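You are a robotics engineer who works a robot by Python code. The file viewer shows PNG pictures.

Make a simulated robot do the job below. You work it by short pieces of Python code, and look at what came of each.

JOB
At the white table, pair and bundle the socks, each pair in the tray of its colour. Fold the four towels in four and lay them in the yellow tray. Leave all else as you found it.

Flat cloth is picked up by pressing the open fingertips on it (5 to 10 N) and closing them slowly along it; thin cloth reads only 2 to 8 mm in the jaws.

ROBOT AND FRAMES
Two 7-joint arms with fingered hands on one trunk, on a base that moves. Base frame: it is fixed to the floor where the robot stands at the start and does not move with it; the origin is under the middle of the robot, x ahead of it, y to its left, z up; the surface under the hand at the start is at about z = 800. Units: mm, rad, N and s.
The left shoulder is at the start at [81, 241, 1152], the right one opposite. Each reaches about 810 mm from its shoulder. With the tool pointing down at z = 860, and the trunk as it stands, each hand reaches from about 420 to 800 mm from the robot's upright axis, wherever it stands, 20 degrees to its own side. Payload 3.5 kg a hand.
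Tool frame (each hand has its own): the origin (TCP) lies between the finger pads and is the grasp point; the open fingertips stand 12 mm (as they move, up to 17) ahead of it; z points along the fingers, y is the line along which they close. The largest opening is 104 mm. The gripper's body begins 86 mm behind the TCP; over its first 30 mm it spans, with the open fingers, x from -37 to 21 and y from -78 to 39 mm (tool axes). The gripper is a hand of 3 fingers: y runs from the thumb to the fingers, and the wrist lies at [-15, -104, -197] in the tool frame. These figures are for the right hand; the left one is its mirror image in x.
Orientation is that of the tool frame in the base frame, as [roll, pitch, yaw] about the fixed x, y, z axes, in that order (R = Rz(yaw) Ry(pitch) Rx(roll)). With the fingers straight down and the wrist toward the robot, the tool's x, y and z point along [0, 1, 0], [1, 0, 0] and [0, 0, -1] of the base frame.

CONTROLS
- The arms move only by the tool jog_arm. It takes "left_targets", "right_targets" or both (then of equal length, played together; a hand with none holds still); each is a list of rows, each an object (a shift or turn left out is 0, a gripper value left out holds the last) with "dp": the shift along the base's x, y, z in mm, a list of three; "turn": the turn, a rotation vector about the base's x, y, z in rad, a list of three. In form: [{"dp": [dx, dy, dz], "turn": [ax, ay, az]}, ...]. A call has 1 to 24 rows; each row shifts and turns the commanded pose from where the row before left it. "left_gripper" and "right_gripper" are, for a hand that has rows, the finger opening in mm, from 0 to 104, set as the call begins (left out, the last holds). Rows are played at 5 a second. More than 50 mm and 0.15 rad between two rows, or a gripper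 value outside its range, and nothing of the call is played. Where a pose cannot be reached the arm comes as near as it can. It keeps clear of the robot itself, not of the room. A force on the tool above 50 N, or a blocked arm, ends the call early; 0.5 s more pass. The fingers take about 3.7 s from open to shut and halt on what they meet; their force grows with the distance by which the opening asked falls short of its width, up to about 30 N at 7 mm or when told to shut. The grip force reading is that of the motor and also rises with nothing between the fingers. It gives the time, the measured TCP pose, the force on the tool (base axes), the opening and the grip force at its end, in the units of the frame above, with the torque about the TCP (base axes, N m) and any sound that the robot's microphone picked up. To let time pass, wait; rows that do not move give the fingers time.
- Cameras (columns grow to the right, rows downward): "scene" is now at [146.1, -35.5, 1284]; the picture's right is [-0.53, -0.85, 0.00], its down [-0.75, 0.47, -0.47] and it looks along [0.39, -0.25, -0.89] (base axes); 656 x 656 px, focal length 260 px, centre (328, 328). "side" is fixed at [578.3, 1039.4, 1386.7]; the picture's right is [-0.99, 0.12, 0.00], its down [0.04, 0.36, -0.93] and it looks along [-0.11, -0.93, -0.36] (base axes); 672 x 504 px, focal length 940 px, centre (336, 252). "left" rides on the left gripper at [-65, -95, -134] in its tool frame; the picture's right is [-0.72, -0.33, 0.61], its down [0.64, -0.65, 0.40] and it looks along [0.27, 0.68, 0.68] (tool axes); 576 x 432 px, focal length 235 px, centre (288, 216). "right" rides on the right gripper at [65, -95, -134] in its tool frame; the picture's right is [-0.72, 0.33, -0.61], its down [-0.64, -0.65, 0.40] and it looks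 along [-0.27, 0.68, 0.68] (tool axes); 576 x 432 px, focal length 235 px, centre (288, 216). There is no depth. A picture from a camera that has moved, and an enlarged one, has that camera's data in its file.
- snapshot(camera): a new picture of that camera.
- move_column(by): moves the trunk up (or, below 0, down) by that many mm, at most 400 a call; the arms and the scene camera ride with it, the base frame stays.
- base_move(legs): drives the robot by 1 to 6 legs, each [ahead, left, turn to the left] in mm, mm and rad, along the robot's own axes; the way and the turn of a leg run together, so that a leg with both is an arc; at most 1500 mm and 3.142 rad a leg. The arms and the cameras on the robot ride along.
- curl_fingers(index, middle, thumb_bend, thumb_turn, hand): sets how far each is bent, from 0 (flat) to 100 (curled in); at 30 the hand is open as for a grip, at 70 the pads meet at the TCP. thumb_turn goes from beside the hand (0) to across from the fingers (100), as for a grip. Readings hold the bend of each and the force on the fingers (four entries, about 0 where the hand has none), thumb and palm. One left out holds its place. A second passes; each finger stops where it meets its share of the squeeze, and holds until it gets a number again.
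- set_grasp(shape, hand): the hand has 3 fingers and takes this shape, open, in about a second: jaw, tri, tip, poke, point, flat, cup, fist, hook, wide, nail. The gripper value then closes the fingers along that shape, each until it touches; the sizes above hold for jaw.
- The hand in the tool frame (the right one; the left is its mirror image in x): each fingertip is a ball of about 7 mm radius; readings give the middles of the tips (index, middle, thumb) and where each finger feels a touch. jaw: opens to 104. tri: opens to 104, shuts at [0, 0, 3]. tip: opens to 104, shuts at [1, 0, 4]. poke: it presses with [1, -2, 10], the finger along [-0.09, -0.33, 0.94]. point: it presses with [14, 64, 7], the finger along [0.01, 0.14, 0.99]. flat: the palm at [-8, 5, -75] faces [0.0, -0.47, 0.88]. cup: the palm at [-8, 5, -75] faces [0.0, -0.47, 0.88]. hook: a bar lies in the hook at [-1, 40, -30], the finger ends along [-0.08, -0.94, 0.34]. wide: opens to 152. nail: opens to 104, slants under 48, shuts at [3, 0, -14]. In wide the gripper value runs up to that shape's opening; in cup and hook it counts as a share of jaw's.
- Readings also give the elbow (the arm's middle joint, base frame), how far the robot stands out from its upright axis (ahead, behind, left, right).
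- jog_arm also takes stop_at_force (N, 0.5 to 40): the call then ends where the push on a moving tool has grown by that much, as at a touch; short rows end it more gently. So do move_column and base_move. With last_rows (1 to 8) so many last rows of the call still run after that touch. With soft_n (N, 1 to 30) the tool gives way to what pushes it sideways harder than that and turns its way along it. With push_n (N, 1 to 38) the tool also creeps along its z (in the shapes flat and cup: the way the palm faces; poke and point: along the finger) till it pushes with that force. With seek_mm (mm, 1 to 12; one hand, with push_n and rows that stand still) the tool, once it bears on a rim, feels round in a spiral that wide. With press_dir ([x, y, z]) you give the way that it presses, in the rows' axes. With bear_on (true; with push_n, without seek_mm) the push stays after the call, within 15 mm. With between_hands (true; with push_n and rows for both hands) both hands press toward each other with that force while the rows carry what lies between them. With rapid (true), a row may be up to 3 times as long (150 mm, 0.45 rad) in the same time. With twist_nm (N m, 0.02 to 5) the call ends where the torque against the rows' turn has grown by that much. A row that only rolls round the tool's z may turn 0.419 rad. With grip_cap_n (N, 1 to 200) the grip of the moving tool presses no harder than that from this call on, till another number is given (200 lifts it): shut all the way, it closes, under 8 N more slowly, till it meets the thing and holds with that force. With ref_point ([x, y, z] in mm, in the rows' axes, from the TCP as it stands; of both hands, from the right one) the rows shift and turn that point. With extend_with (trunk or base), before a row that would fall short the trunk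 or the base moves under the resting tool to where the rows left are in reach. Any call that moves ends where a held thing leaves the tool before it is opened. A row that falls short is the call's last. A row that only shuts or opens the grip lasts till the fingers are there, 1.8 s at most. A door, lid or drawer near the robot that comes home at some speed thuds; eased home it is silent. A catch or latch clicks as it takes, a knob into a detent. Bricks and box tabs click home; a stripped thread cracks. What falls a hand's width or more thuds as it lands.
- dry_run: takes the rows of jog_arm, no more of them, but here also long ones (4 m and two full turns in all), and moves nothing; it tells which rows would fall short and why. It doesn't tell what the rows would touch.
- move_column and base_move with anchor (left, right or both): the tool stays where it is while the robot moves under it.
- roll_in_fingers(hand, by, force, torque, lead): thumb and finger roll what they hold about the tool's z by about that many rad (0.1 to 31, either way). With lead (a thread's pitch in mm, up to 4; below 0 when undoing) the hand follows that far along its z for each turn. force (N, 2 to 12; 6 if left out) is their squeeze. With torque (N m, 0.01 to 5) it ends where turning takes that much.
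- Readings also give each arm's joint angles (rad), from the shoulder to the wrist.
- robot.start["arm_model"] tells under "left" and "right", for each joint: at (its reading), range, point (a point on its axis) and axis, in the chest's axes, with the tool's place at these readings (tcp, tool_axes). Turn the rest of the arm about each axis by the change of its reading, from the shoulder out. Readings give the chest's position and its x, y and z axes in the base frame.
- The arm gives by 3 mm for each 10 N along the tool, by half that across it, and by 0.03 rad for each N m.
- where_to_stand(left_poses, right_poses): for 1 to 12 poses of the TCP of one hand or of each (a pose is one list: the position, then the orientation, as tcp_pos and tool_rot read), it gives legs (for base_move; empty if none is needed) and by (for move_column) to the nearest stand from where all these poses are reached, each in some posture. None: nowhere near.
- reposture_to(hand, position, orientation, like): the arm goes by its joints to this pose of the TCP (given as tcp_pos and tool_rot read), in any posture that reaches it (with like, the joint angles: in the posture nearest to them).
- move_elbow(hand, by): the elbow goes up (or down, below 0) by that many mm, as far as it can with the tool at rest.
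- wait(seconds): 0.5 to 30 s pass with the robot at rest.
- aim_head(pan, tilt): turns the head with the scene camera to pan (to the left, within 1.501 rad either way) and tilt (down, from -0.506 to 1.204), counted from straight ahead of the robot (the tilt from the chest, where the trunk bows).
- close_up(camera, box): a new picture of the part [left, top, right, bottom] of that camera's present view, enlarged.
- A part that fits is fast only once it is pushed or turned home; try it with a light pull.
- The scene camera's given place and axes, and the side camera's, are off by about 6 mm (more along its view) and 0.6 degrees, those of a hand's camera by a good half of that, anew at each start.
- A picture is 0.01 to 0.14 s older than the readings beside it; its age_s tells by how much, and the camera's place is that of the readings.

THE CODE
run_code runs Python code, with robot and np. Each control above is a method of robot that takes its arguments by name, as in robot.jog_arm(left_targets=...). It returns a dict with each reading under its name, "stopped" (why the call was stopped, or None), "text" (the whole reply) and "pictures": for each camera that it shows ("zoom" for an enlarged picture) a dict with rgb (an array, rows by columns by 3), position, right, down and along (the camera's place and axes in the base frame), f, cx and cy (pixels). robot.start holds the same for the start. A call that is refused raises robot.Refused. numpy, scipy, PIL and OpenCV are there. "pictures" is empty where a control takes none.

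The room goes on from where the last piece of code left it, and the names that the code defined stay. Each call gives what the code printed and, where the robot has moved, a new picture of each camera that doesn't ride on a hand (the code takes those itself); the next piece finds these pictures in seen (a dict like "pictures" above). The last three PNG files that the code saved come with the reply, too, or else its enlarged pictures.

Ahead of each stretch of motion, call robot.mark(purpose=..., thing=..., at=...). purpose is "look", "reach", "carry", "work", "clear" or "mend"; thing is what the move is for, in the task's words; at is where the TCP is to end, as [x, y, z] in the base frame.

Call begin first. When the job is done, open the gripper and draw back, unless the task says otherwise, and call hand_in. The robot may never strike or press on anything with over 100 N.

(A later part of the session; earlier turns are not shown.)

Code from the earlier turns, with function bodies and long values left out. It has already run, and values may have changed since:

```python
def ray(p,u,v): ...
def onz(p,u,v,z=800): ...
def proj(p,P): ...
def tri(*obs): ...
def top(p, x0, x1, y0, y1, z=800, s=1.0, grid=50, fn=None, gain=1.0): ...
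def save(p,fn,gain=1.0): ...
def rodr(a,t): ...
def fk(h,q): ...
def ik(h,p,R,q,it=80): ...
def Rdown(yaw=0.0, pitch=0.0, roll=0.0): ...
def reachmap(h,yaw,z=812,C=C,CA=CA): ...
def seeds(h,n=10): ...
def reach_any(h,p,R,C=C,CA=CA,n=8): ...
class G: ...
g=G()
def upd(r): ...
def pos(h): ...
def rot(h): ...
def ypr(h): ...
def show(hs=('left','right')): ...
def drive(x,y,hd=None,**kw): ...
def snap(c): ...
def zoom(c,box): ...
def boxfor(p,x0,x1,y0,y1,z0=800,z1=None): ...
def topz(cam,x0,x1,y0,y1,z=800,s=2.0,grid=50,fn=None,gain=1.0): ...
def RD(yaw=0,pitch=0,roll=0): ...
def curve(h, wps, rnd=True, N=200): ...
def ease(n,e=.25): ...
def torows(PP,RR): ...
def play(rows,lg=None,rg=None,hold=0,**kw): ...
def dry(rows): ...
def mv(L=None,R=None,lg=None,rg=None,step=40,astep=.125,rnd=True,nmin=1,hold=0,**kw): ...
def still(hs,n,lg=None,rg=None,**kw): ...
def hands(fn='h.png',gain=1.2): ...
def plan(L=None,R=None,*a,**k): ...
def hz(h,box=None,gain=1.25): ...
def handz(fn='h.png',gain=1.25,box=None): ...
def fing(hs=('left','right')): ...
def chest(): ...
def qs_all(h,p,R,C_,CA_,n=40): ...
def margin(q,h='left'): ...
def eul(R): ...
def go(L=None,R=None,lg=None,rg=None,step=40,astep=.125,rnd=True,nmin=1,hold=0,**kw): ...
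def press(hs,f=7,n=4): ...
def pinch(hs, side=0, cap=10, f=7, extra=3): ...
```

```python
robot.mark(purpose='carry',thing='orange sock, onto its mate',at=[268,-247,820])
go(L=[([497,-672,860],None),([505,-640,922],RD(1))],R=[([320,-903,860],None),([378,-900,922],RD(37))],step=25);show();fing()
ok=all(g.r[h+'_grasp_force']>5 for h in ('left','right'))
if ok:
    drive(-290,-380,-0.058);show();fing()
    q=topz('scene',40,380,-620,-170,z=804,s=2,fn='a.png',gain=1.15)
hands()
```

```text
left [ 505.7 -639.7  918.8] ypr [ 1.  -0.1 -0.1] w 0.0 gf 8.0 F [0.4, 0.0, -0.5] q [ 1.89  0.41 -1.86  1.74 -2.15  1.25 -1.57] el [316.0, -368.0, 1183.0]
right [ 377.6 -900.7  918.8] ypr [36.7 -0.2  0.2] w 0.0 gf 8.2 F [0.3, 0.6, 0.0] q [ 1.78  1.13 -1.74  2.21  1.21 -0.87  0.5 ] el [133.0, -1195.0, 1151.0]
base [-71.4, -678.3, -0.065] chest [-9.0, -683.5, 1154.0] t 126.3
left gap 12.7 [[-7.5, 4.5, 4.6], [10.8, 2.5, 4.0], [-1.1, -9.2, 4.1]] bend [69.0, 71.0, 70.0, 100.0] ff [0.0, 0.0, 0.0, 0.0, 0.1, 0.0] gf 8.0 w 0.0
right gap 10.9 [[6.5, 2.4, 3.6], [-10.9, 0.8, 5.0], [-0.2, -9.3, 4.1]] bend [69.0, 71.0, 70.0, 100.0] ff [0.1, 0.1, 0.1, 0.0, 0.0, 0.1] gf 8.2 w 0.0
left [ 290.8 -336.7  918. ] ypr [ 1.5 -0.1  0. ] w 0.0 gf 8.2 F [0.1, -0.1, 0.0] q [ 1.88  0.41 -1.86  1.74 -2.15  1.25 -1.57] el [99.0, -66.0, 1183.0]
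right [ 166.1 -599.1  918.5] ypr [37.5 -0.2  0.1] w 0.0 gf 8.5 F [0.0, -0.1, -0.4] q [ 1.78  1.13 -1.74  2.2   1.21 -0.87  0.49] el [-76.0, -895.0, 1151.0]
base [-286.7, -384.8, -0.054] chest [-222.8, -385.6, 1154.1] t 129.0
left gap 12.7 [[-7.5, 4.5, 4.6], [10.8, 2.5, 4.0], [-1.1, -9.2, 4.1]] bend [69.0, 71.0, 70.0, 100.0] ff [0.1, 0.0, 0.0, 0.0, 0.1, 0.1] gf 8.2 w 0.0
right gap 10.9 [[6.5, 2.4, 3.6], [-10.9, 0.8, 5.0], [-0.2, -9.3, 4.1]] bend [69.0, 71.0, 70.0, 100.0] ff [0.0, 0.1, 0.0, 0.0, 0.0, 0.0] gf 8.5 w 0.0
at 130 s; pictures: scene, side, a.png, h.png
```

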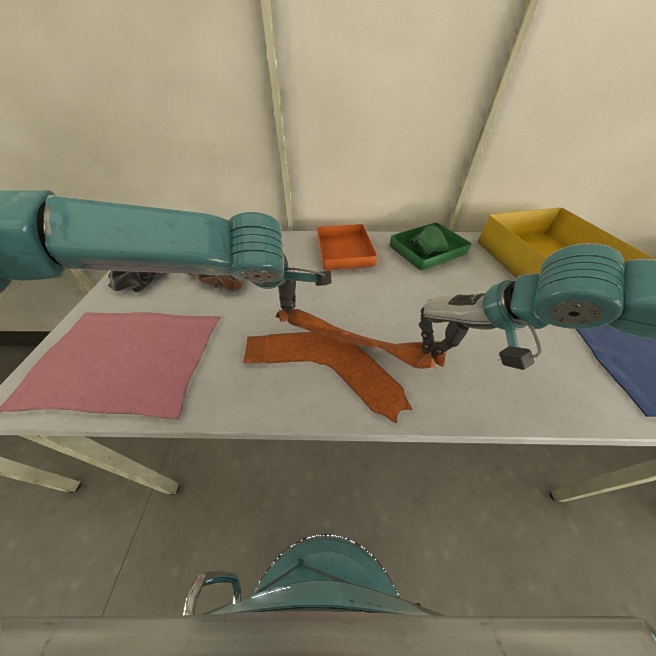

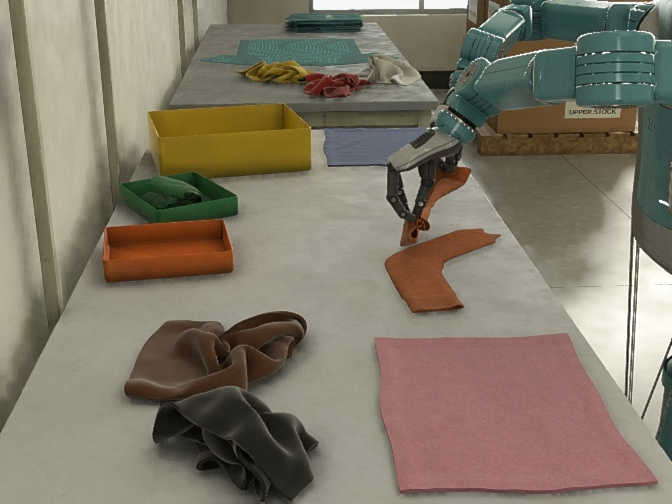

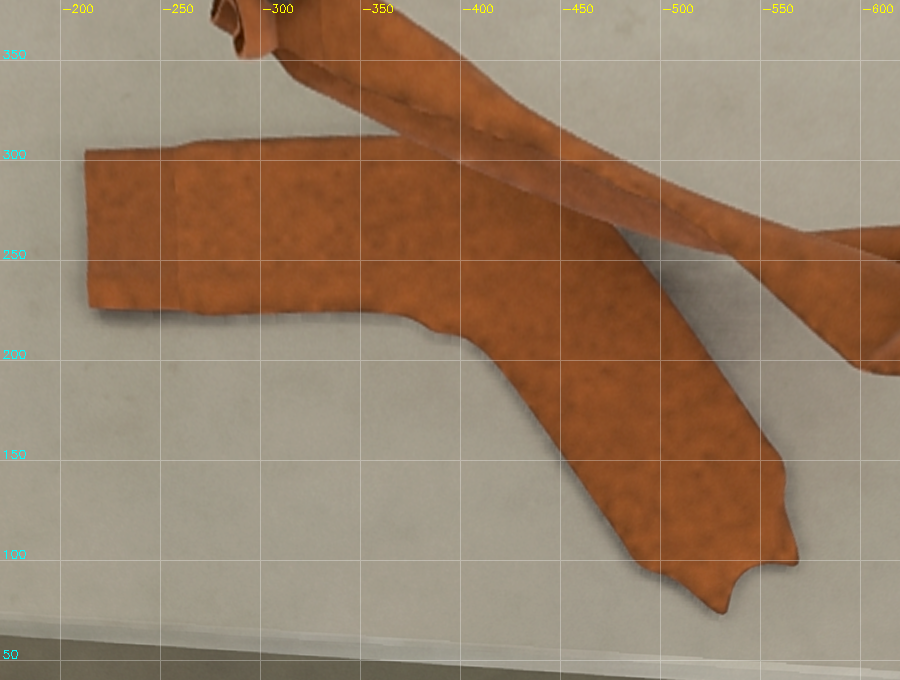

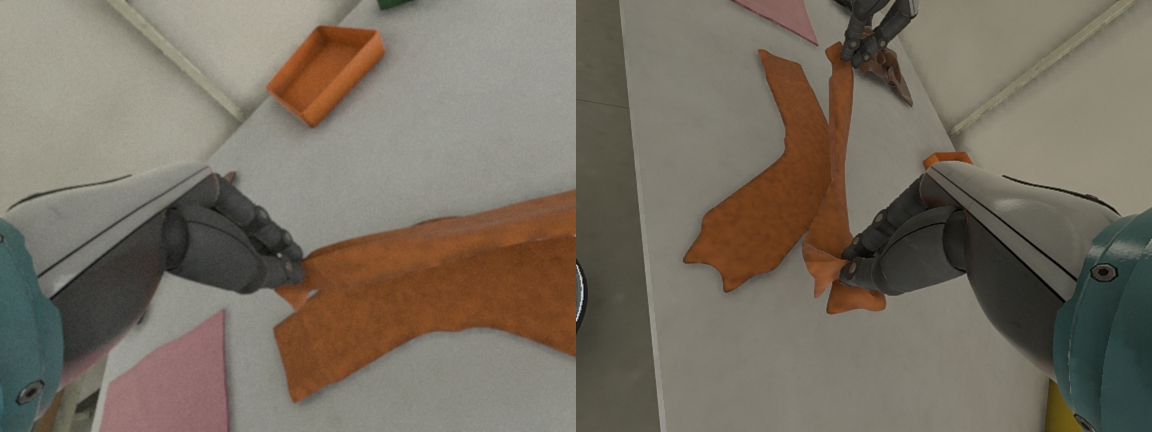

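```python
n=np.array([.9,-.435,0]);Lf=np.array([269,-248,0.]);Rf=np.array([140,-516,0.]);Z=lambda z:np.array([0,0,z])
prof=[(92,905),(78,872),(40,835),(0,819)]
go(L=[(Lf+n*a+Z(z),None if a else RD(1)) for a,z in prof],R=[(Rf+n*a+Z(z),None if a else RD(37)) for a,z in prof],step=22)
show();fing()
q=topz('scene',40,380,-620,-170,z=806,s=2,fn='a.png',gain=1.15)
```

```text
left [ 268.5 -246.9  819.8] ypr [1.1 0.  0. ] w 0.0 gf 7.5 F [0.7, -0.7, 0.7] q [ 1.71  0.66 -1.98  1.88 -2.45  1.11 -1.51] el [71.0, 5.0, 1130.0]
right [ 139.7 -515.1  819.9] ypr [37.  -0.2  0. ] w 0.0 gf 7.9 F [0.9, 0.2, 1.1] q [ 1.47  0.86 -1.77  2.21  0.67 -0.91  0.93] el [-19.0, -847.0, 1087.0]
base [-287.0, -384.4, -0.054] chest [-223.6, -384.5, 1153.9] t 133.0
left gap 12.7 [[-7.5, 4.5, 4.6], [10.8, 2.5, 4.0], [-1.1, -9.2, 4.1]] bend [69.0, 71.0, 70.0, 100.0] ff [0.0, 0.0, 0.0, 0.1, 0.0, 0.0] gf 7.5 w 0.0
right gap 11.6 [[6.5, 2.4, 3.6], [-11.2, 2.2, 3.9], [-0.2, -9.3, 4.1]] bend [69.0, 71.0, 70.0, 100.0] ff [0.0, 0.0, 0.0, 0.0, 0.1, 0.0] gf 7.9 w 0.0
at 133 s; pictures: scene, side, a.png
```

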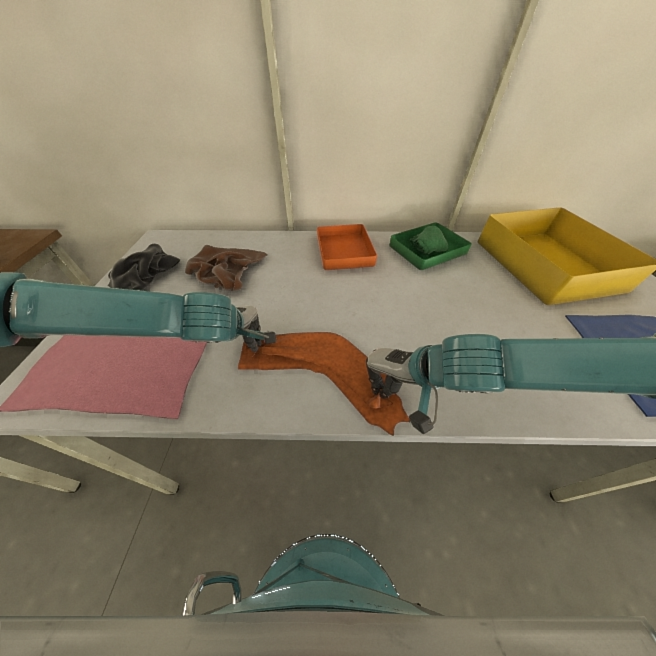

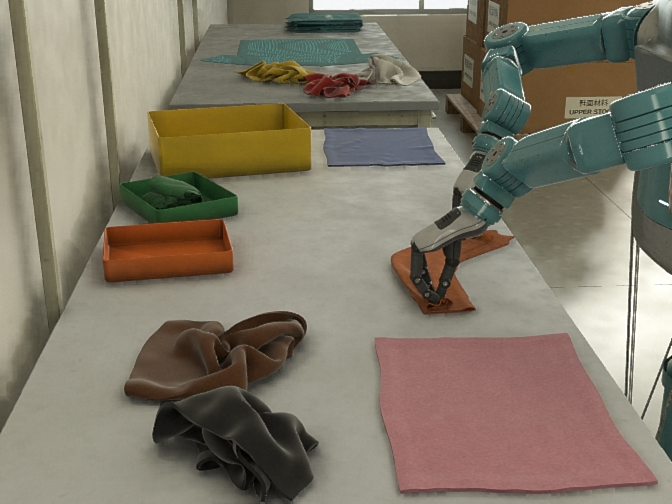

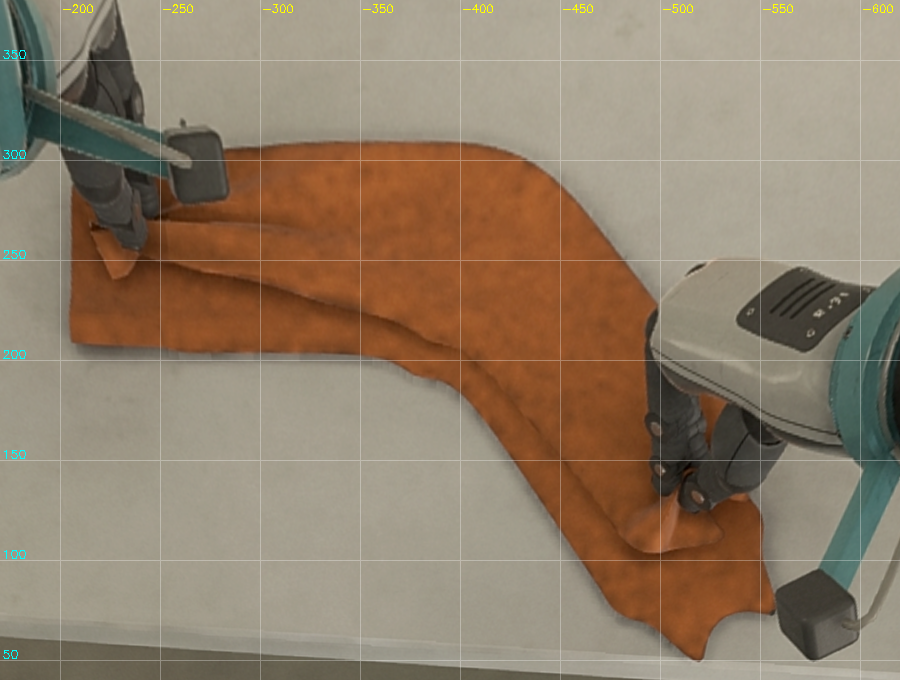

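```python
go(L=[([261,-244,835],None),([253,-240,817],RD(0))],R=[([130,-511,835],None),([119,-507,818],RD(37))],step=12)
press(['left','right'],f=3,n=3);show()
def unpinch(hs,w=32,side=0,f=2.5):
    rows={}
    if not isinstance(side,dict): side={h:side for h in hs}
    n=int(np.ceil(w/5.6))+1
    for h in hs:
        y=rot(h)[:,1].copy();y[2]=0;y/=np.linalg.norm(y)
        rows[h]=[{'dp':(-y*side[h]*w/2/n).tolist()}]*n
    return play(rows,lg=w if 'left' in hs else None,rg=w if 'right' in hs else None,push_n=f)
robot.mark(purpose='clear',thing='orange socks',at=[255,-170,920])
unpinch(['left','right'],34,{'left':0,'right':1});show()
go(L=[([253,-235,865],None),([270,-130,930],None)],R=[([104,-518,850],None)],step=30)
q=topz('scene',20,360,-620,-170,z=806,s=2,fn='a.png',gain=1.15)
save(zoom('side',[370,215,530,335]),'b.png',1.3)
top(snap('right'),20,260,-620,-400,z=806,s=2.5,fn='c.png',gain=1.3);
```

```text
left [ 252.6 -240.6  817.6] ypr [ 0.2  0.  -0.1] w 0.0 gf 8.0 F [1.4, -0.2, 3.3] q [ 1.7   0.7  -1.99  1.94 -2.48  1.12 -1.49] el [64.0, 16.0, 1128.0]
right [ 118.8 -507.   817.6] ypr [37.   0.2 -0.3] w 0.0 gf 8.3 F [0.8, 1.0, 2.5] q [ 1.43  0.86 -1.76  2.28  0.58 -0.97  1.  ] el [-22.0, -846.0, 1078.0]
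base [-287.0, -384.4, -0.054] chest [-223.7, -384.5, 1153.9] t 135.2
left [ 252.4 -240.5  816. ] ypr [ 0.2  0.  -0.1] w 33.1 gf 0.0 F [0.6, 0.0, 0.7] q [ 1.7   0.7  -1.99  1.94 -2.49  1.12 -1.49] el [64.0, 16.0, 1128.0]
right [ 105.4 -516.6  814.9] ypr [37.   0.4 -0.3] w 28.5 gf 1.6 F [1.1, 0.7, 3.9] q [ 1.4   0.91 -1.77  2.33  0.54 -0.97  1.  ] el [-34.0, -856.0, 1076.0]
base [-287.0, -384.4, -0.054] chest [-223.6, -384.4, 1153.9] t 137.5
at 140 s; pictures: scene, side, a.png, b.png, c.png
```

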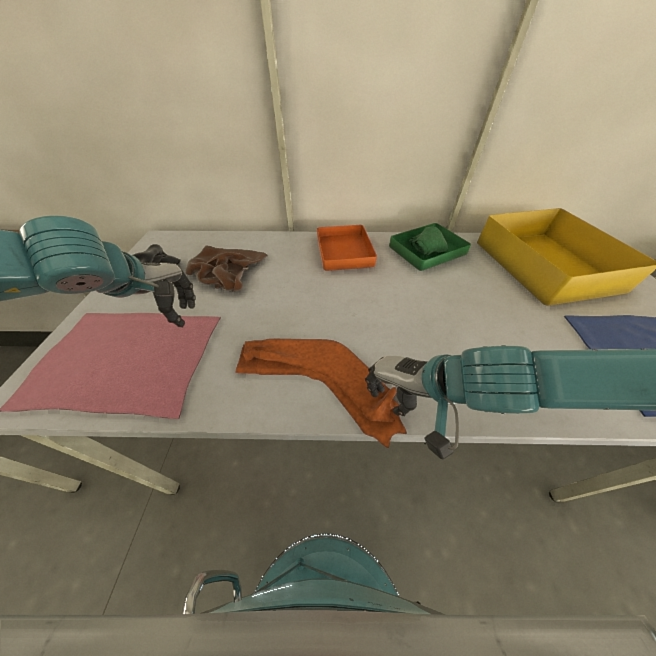

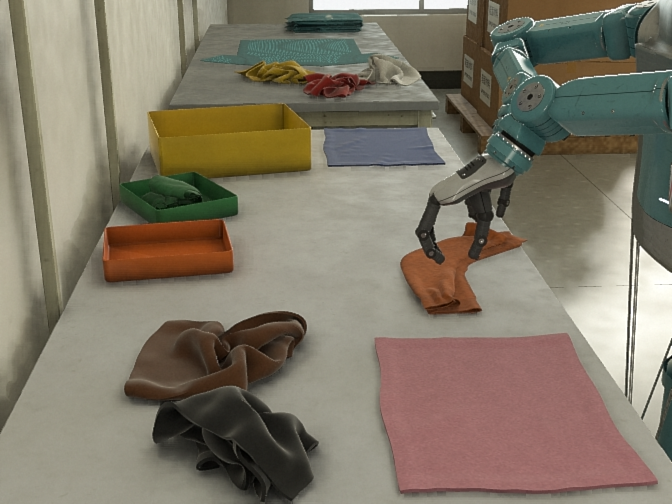

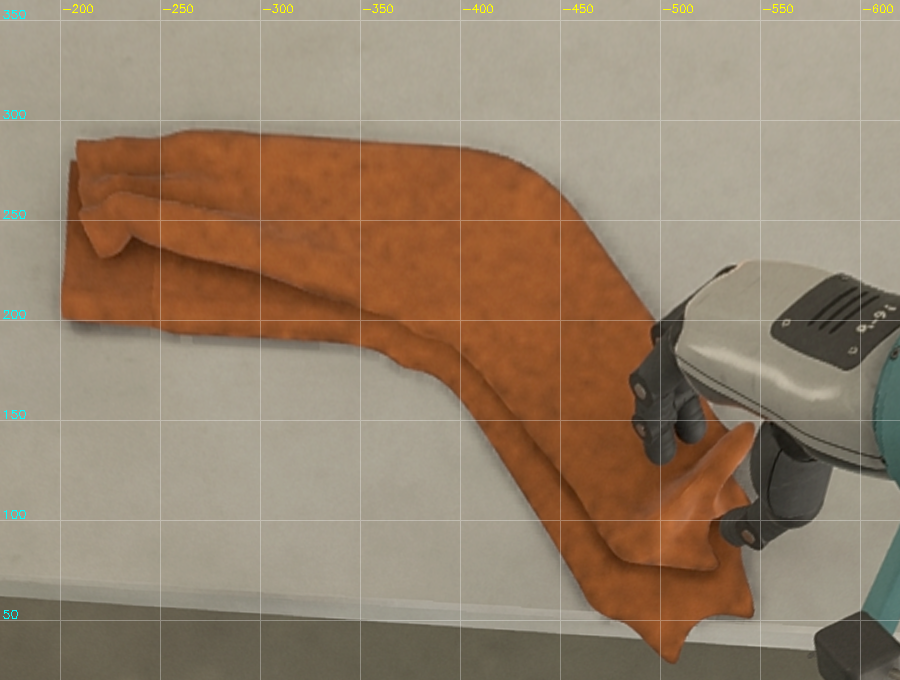

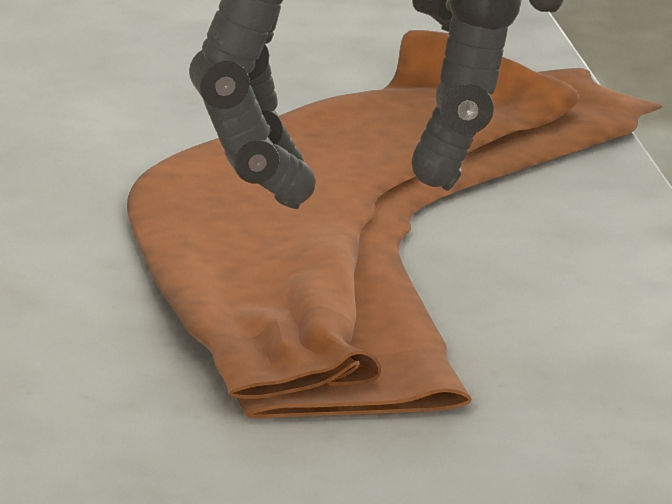

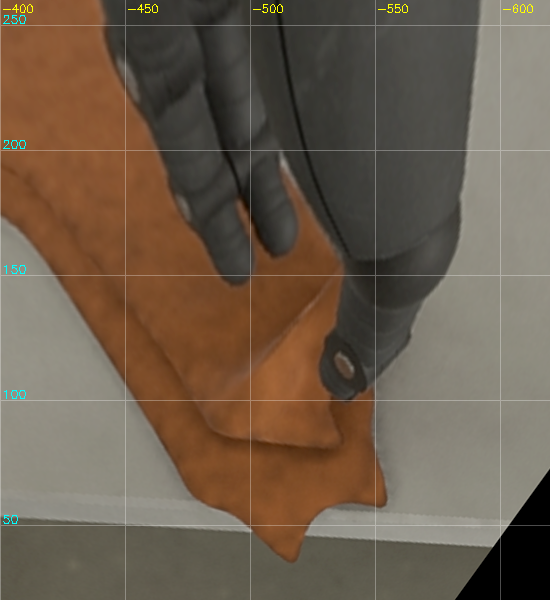

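```python
robot.mark(purpose='reach',thing='toes of the orange pair',at=[106,-502,815])
play(plan(R=[([106,-503,846],RD(33))],step=8,nmin=5),rg=68)
go(R=[([106,-503,821],RD(33))],step=18)
press(['right']);show(['right'])
pinch(['right'],side=1,cap=10);show(['right']);fing(['right'])
save(zoom('right',[146,160,426,370]),'a.png',1.3)
save(zoom('side',[380,200,540,320]),'b.png',1.3)
```

```text
right [ 106.9 -502.5  814.4] ypr [33.1  0.6 -0.2] w 67.4 gf 0.0 F [-0.1, -1.0, 5.8] q [ 1.35  0.84 -1.74  2.31  0.49 -1.06  1.09] el [-25.0, -842.0, 1065.0]
base [-287.0, -384.4, -0.054] chest [-225.0, -384.5, 1157.1] t 143.0
right [ 132.4 -485.5  815. ] ypr [33.1  0.4 -0.2] w 0.0 gf 10.1 F [0.0, -1.0, 6.9] q [ 1.37  0.76 -1.71  2.21  0.55 -1.05  1.07] el [-6.0, -824.0, 1064.0]
base [-287.0, -384.4, -0.054] chest [-224.9, -384.4, 1157.0] t 146.7
right gap 17.5 [[7.1, 3.5, 3.9], [-11.1, 5.1, 3.4], [0.1, -13.2, 4.7]] bend [69.0, 70.0, 70.0, 100.0] ff [0.1, 0.0, 0.0, 0.0, 0.1, 0.0] gf 10.1 w 0.0
at 147 s; pictures: scene, side, a.png, b.png
```

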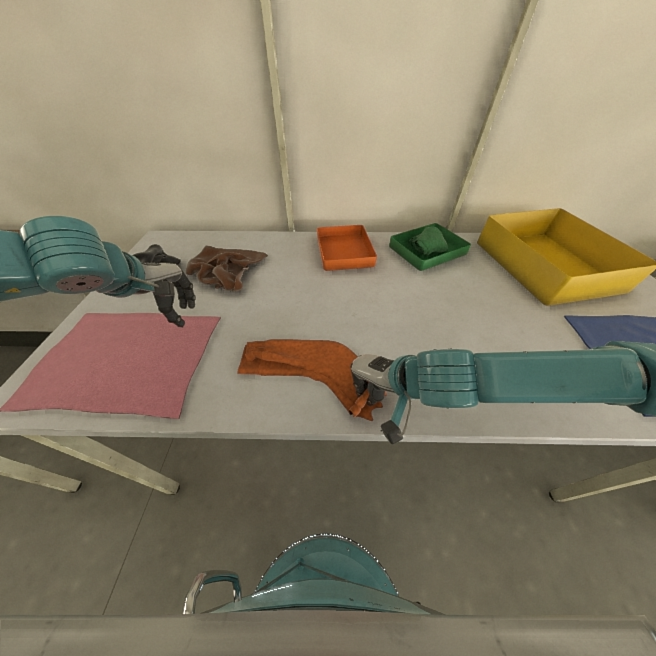

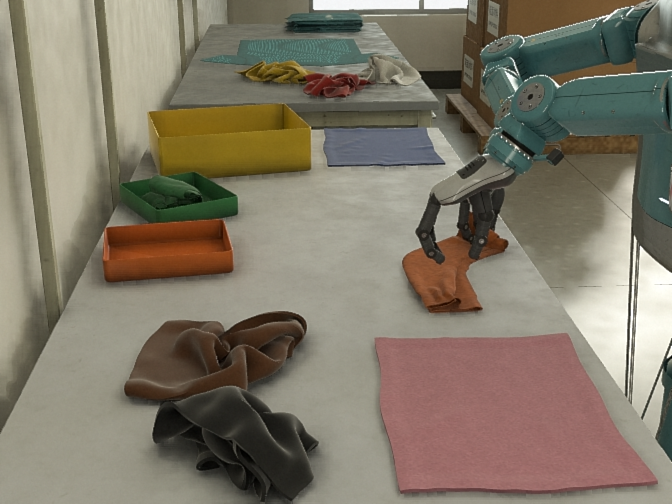

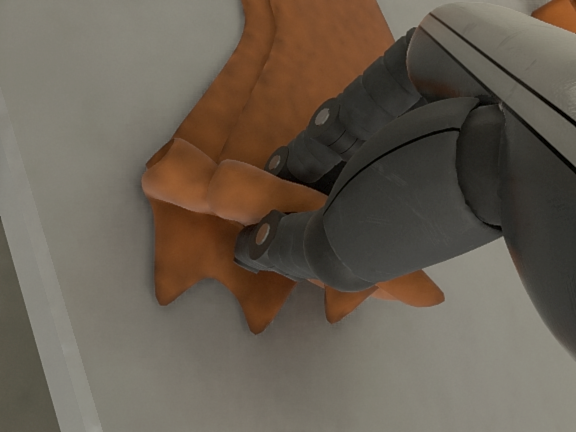

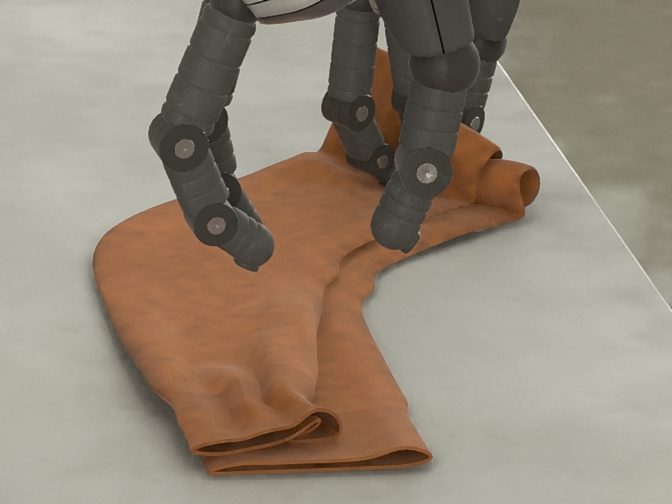

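```python
robot.mark(purpose='work',thing='orange pair: roll the feet onto the legs',at=[238,-322,832])
go(R=[([137,-479,850],RD(35)),([165,-440,900],None),([210,-368,900],None),([238,-323,857],None),([238,-322,834],RD(86))],step=22)
show(['right']);fing(['right'])
robot.mark(purpose='reach',thing='heel end of the orange pair',at=[236,-402,815])
still(['right'],4,rg=42)
go(R=[([238,-326,882],None),([237,-370,897],None),([236,-404,862],RD(76))],step=25)
q=topz('scene',100,350,-520,-170,z=810,s=2,fn='a.png',gain=1.15)
top(snap('right'),100,350,-520,-170,z=810,s=2,fn='b.png',gain=1.3);
```

```text
right [ 237.8 -322.9  831. ] ypr [85.9 -0.2  0.2] w 0.0 gf 10.3 F [0.2, 0.0, 0.8] q [ 1.45  0.11 -1.54  1.14  1.69 -0.91 -0.65] el [73.0, -644.0, 1070.0]
base [-287.0, -384.4, -0.054] chest [-224.7, -384.3, 1157.8] t 150.6
right gap 17.8 [[7.1, 3.5, 3.9], [-11.1, 5.1, 3.4], [0.8, -13.5, 5.4]] bend [69.0, 70.0, 70.0, 100.0] ff [0.1, 0.1, 0.0, 0.0, 0.1, 0.0] gf 10.3 w 0.0
at 154 s; pictures: scene, side, a.png, b.png
```

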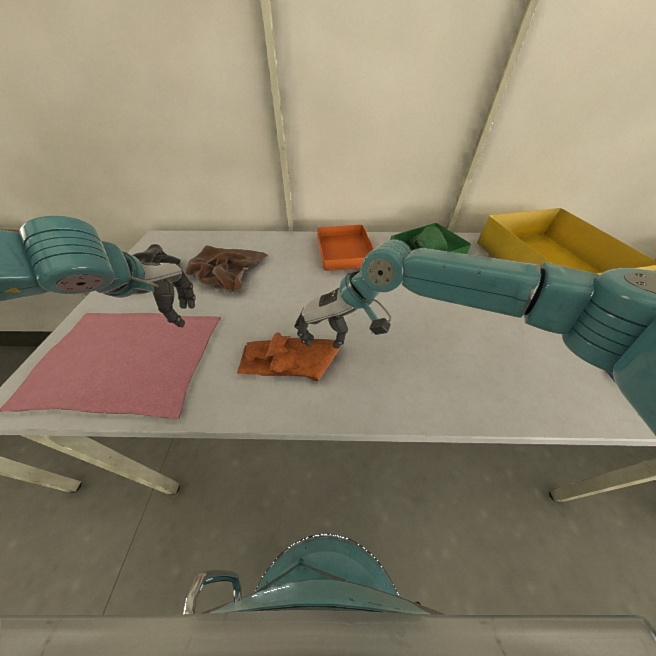

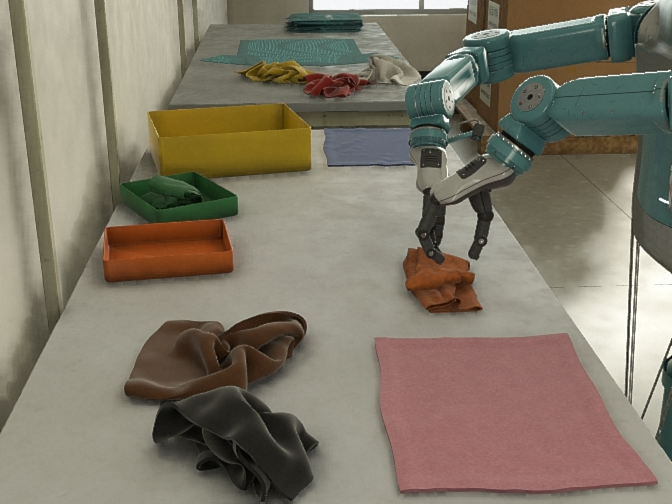

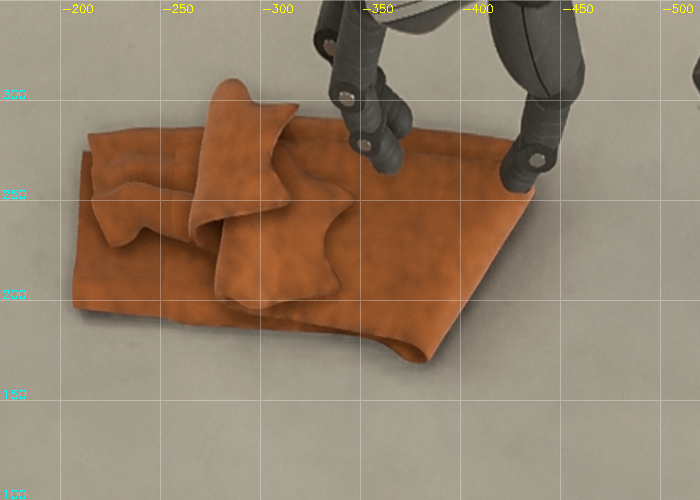

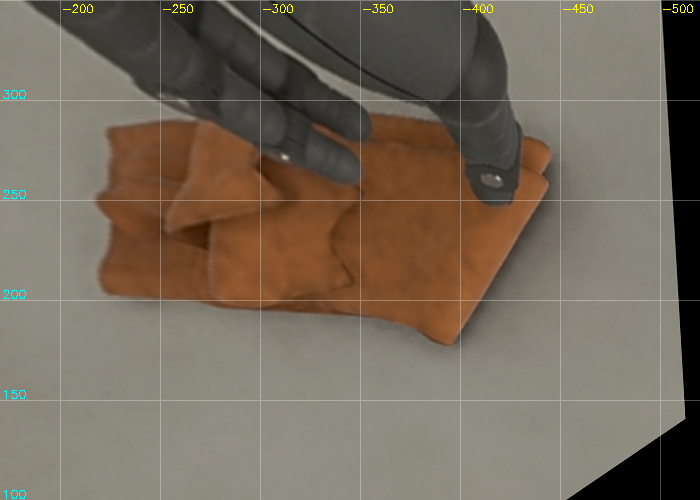

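```python
go(R=[([232,-406,823],RD(72))],step=18)
press(['right']);pinch(['right'],side=1,cap=10);show(['right']);fing(['right'])
robot.mark(purpose='work',thing='orange pair: roll the heel end over to the cuffs',at=[241,-238,830])
go(R=[([238,-386,855],None),([239,-348,892],None),([240,-285,888],None),([241,-244,858],None),([241,-238,831],RD(86))],step=20)
show(['right']);fing(['right'])
save(zoom('scene',[210,280,370,400]),'a.png',1.3)
save(zoom('side',[370,215,530,335]),'b.png',1.3)
```

```text
right [ 238.3 -387.5  818.9] ypr [71.9  0.3 -0.2] w 0.0 gf 9.6 F [1.1, 1.4, 5.3] q [ 1.46  0.35 -1.62  1.42  1.5  -0.76 -0.29] el [61.0, -716.0, 1072.0]
base [-287.0, -384.4, -0.054] chest [-224.8, -384.4, 1156.8] t 159.3
right gap 19.1 [[6.7, 2.5, 4.9], [-11.1, 5.2, 4.0], [-0.6, -15.2, 4.7]] bend [70.0, 70.0, 69.0, 100.0] ff [0.0, 0.1, 0.0, 0.0, 0.0, 0.1] gf 9.6 w 0.0
right [ 240.  -238.4  828.7] ypr [86.  -0.3  0.1] w 0.0 gf 9.8 F [0.5, 0.1, 2.8] q [ 1.44 -0.21 -1.5   0.77  1.68 -0.93 -0.72] el [63.0, -548.0, 1069.0]
base [-287.0, -384.4, -0.054] chest [-224.8, -384.6, 1157.1] t 162.6
right gap 17.6 [[5.9, 1.6, 3.8], [-10.6, 4.6, 4.4], [0.0, -14.5, 3.7]] bend [70.0, 70.0, 69.0, 100.0] ff [0.0, 0.1, 0.1, 0.1, 0.0, 0.0] gf 9.8 w 0.0
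at 163 s; pictures: scene, side, a.png, b.png
```

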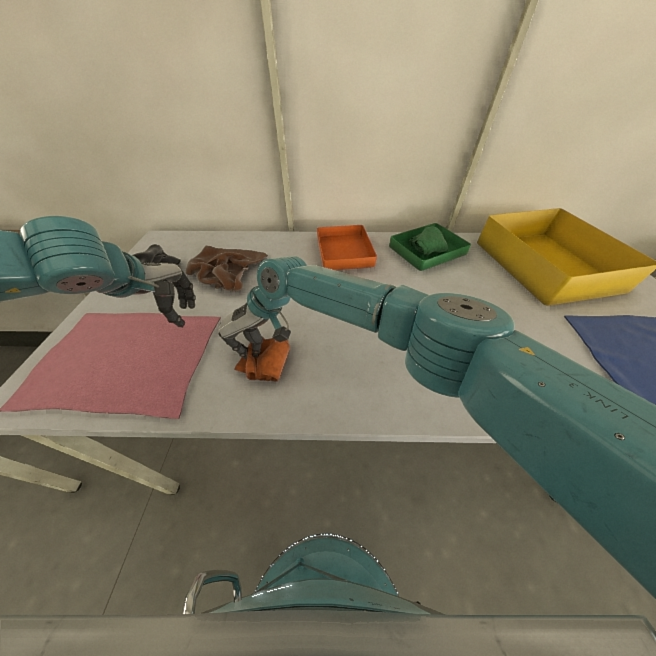

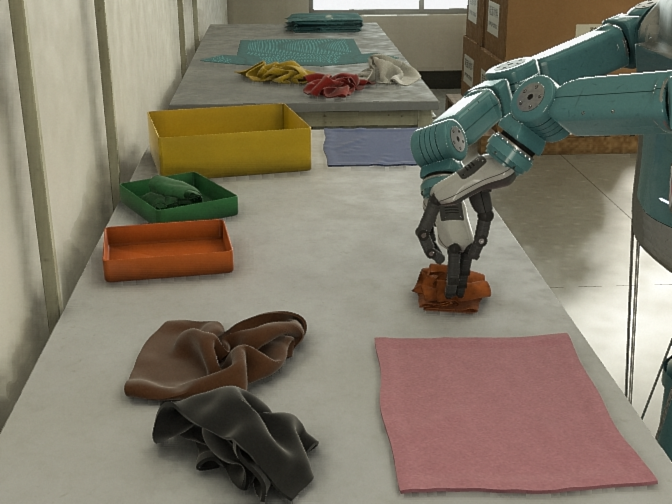

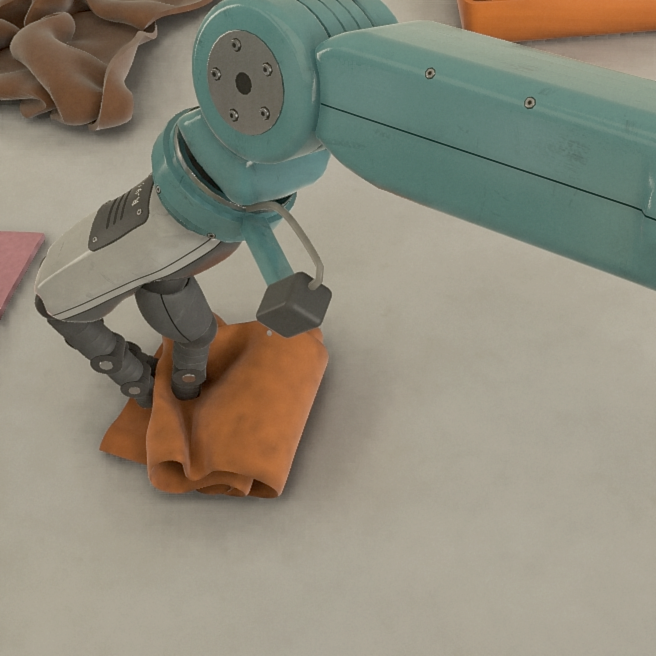

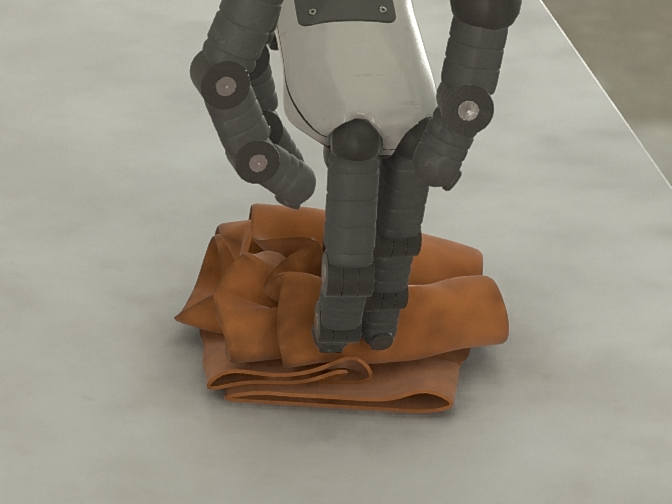

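```python
robot.mark(purpose='reach',thing='rolled orange pair',at=[240,-268,814])
still(['right'],3,rg=30)
play(plan(R=[([241,-238,868],None),([240,-268,885],RD(80))],step=8,nmin=12),rg=104)
top(snap('right'),130,350,-390,-160,z=815,s=2.5,fn='c.png',gain=1.3);
topz('scene',130,350,-390,-160,z=815,s=2.5,fn='a.png',gain=1.2);show(['right'])
```

```text
right [ 240.1 -268.   884.5] ypr [80.3  0.   0. ] w 97.5 gf 0.0 F [-0.1, 0.4, 0.4] q [ 1.56 -0.02 -1.54  1.1   1.64 -0.92 -0.42] el [80.0, -604.0, 1101.0]
base [-287.0, -384.3, -0.054] chest [-224.7, -384.4, 1157.6] t 167.8
at 169 s; pictures: scene, side, c.png, a.png
```

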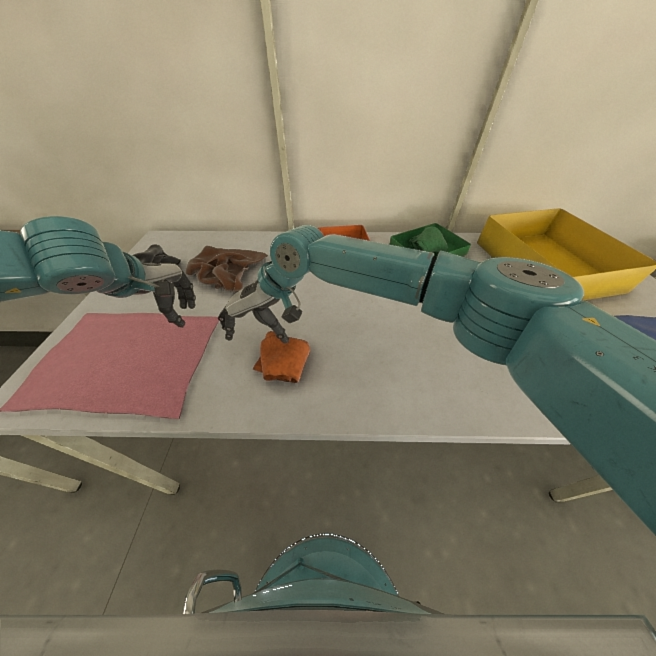

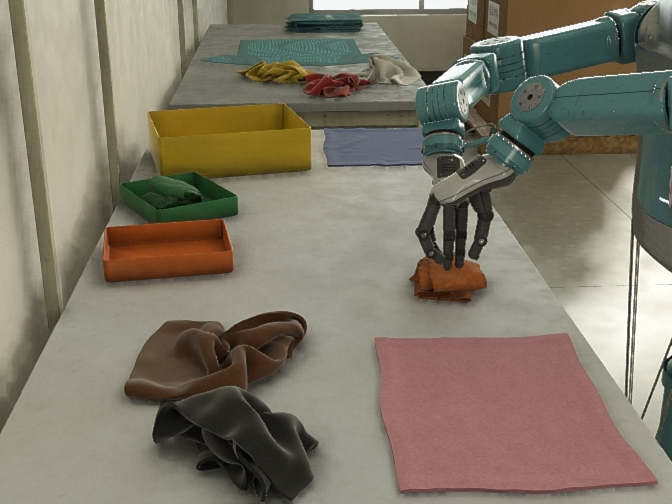

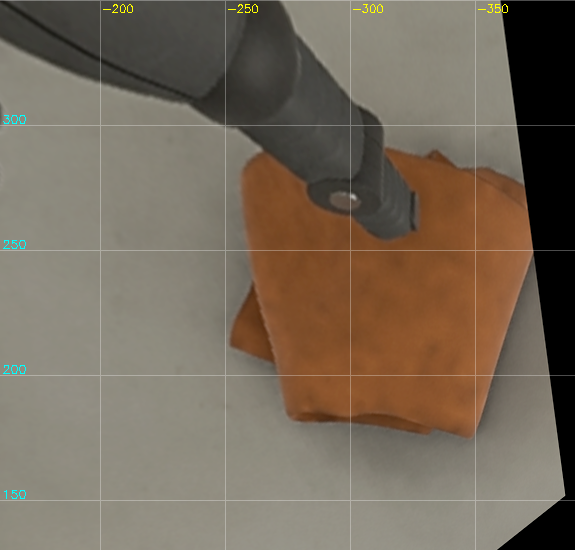

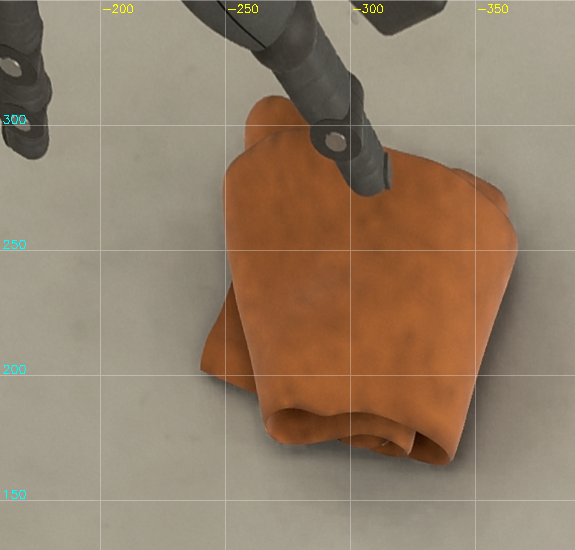

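```python
go(R=[([231,-313,875],None),([230,-314,818],RD(80))],step=20)
press(['right'],f=4,n=3);show(['right'])
still(['right'],13,rg=24,push_n=3,grip_cap_n=8);show(['right']);fing(['right'])
robot.mark(purpose='carry',thing='orange pair, to the orange tray',at=[680,-490,827])
go(L=[([240,-110,950],RD(-5))],R=[([230,-318,862],RD(78)),([260,-480,915],RD(6))],step=35);show();fing(['right'])
save(zoom('scene',[280,240,440,380]),'a.png',1.3)
save(zoom('side',[350,140,510,260]),'b.png',1.3)
```

```text
right [ 229.7 -314.1  811.2] ypr [79.8  0.4  0. ] w 97.3 gf 0.0 F [0.5, 1.0, 3.0] q [ 1.44  0.12 -1.61  1.22  1.58 -0.79 -0.45] el [71.0, -648.0, 1062.0]
base [-287.0, -384.4, -0.054] chest [-224.4, -384.5, 1156.0] t 176.1
right [ 229.8 -314.3  812.1] ypr [79.8  0.1  0.1] w 21.4 gf 0.3 F [-0.4, 0.4, 2.9] q [ 1.44  0.12 -1.61  1.22  1.58 -0.8  -0.45] el [72.0, -647.0, 1062.0]
base [-287.0, -384.4, -0.054] chest [-224.4, -384.5, 1156.0] t 180.5
right gap 35.5 [[6.2, 16.3, 4.5], [-10.4, 16.2, 3.2], [0.3, -19.2, 2.8]] bend [63.0, 64.0, 61.0, 100.0] ff [1.8, 0.0, 0.0, 0.0, 0.5, 0.0] gf 0.3 w 21.4
left [ 239.9 -110.5  949.4] ypr [-4.6 -0.1 -0.1] w 34.5 gf 0.1 F [0.3, 0.0, 0.4] q [ 2.03  1.2  -1.93  2.12 -2.08  1.06 -2.1 ] el [-48.0, 120.0, 1181.0]
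right [ 260.5 -480.3  913.4] ypr [ 6.   0.3 -0.2] w 21.4 gf 0.3 F [-0.1, 0.3, 0.0] q [ 1.65  0.52 -1.6   1.85  0.85 -1.3   1.28] el [51.0, -764.0, 1126.0]
base [-287.0, -384.4, -0.054] chest [-224.4, -384.5, 1156.5] t 184.3
right gap 35.8 [[5.8, 16.6, 3.4], [-10.4, 16.2, 3.2], [-0.4, -19.4, 1.6]] bend [63.0, 64.0, 61.0, 100.0] ff [0.0, 0.1, 0.0, 0.0, 0.0, 0.0] gf 0.3 w 21.4
at 186 s; pictures: scene, side, a.png, b.png
```

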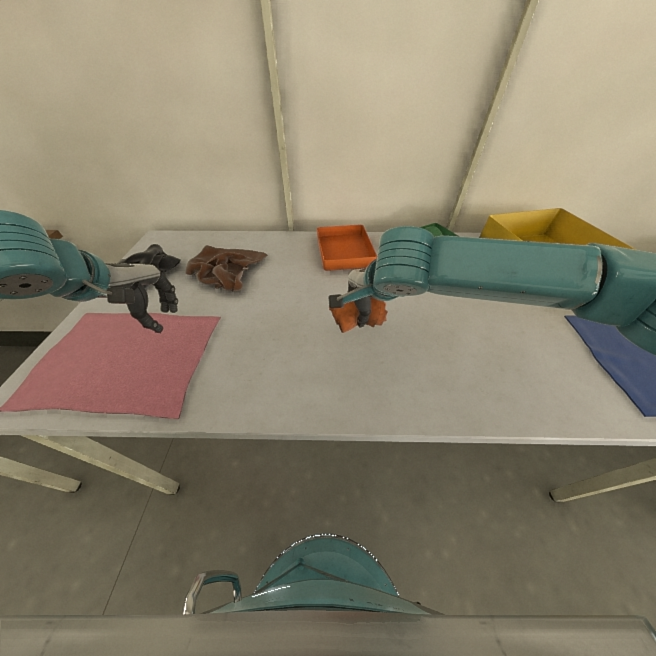

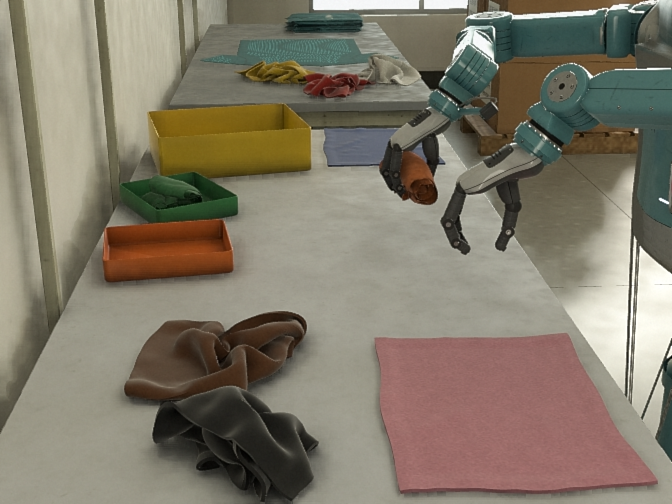

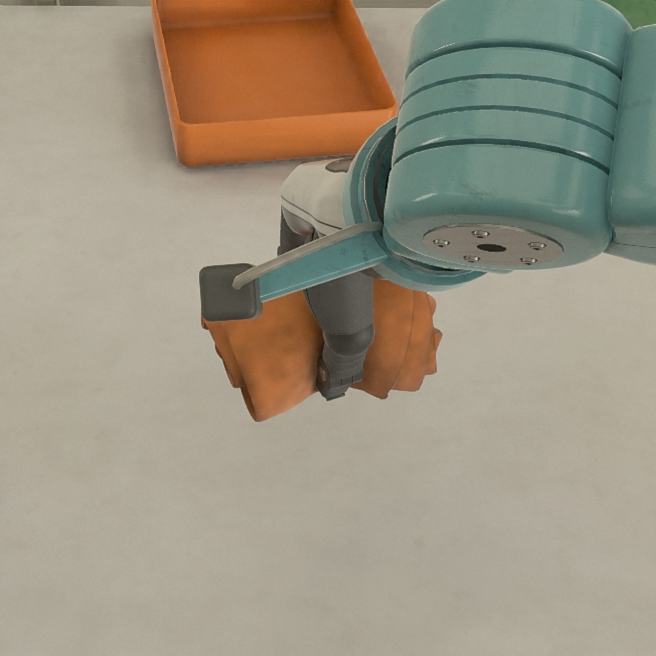

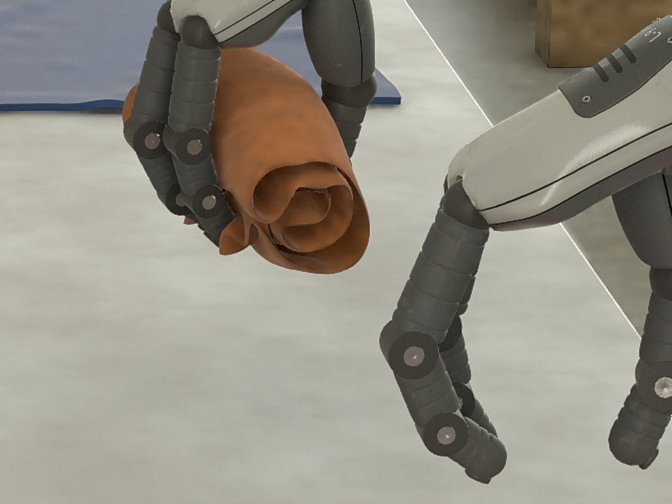

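```python
drive(-55,-320,-0.058)
go(R=[([620,-475,912],None),([678,-492,880],RD(4,12))]);show(['right'])
q=topz('scene',520,820,-640,-340,z=842,s=1.8,fn='a.png',gain=1.2)
top(snap('right'),520,820,-640,-340,z=842,s=1.8,fn='b.png',gain=1.3);
```

```text
right [ 678.3 -492.6  880.2] ypr [ 3.9 11.8 -0.1] w 21.4 gf 0.4 F [0.2, 0.9, -0.6] q [ 1.55  0.35 -1.57  1.    0.84 -0.75  0.85] el [296.0, -651.0, 1097.0]
base [-55.5, -315.7, -0.051] chest [4.7, -319.1, 1155.7] t 199.7
at 201 s; pictures: scene, side, a.png, b.png
```

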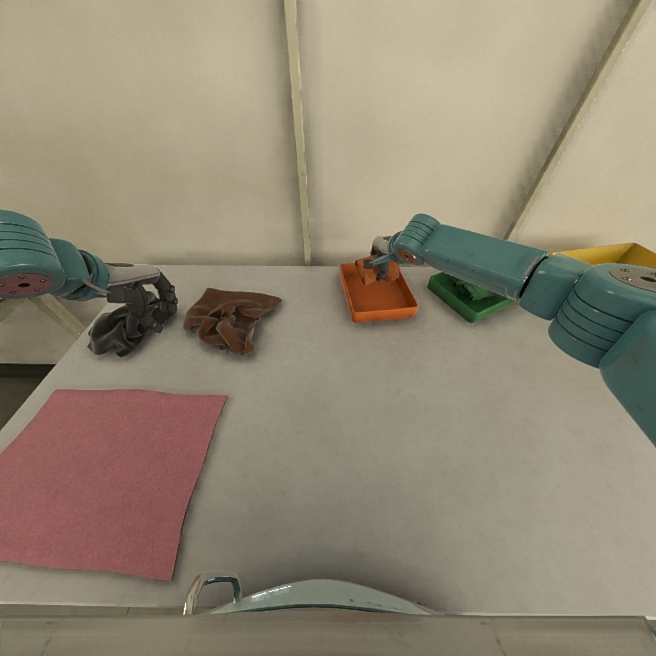

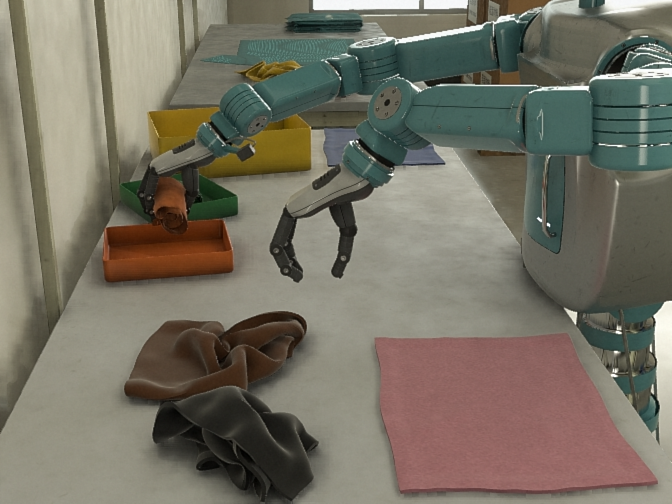

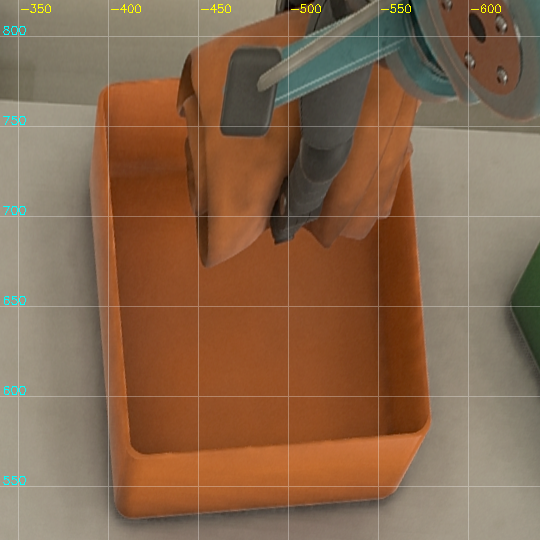

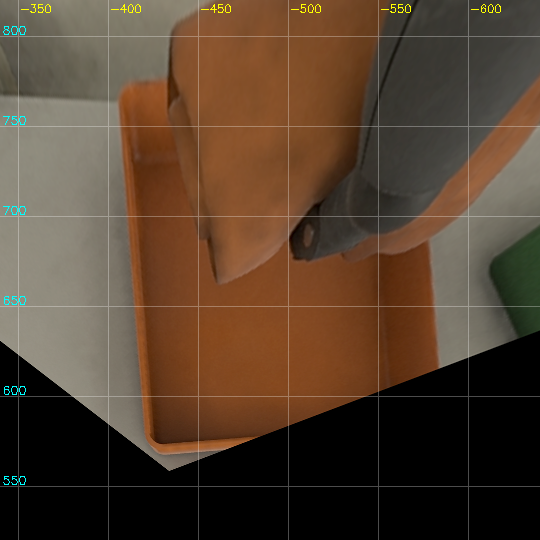

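```python
go(R=[([680,-490,826],RD(4,8))],step=18);show(['right'])
robot.mark(purpose='clear',thing='orange pair',at=[500,-560,950])
still(['right'],9,rg=80)
go(R=[([676,-492,900],None),([620,-510,945],None),([490,-570,950],RD(0))],step=36);show(['right'])
save(zoom('side',[90,160,260,290]),'b.png',1.3)
save(zoom('scene',[330,220,530,360]),'a.png',1.3)
q=topz('scene',60,480,-200,300,z=803,s=1.8,fn='c.png',gain=1.15)
```

```text
right [ 679.4 -489.6  825.4] ypr [4.  8.3 0.3] w 21.4 gf 0.7 F [-0.1, 0.4, -0.1] q [ 1.47  0.24 -1.56  0.78  0.92 -0.66  0.72] el [298.0, -619.0, 1072.0]
base [-55.5, -315.7, -0.051] chest [4.6, -319.3, 1155.7] t 205.5
right [ 490.  -569.9  949.5] ypr [0.4 0.1 0. ] w 77.7 gf 0.0 F [0.3, 0.5, 0.2] q [ 1.72  0.94 -1.57  1.95  1.   -1.21  1.06] el [201.0, -797.0, 1149.0]
base [-55.5, -315.7, -0.051] chest [4.5, -319.1, 1156.5] t 210.9
at 211 s; pictures: scene, side, b.png, a.png, c.png
```

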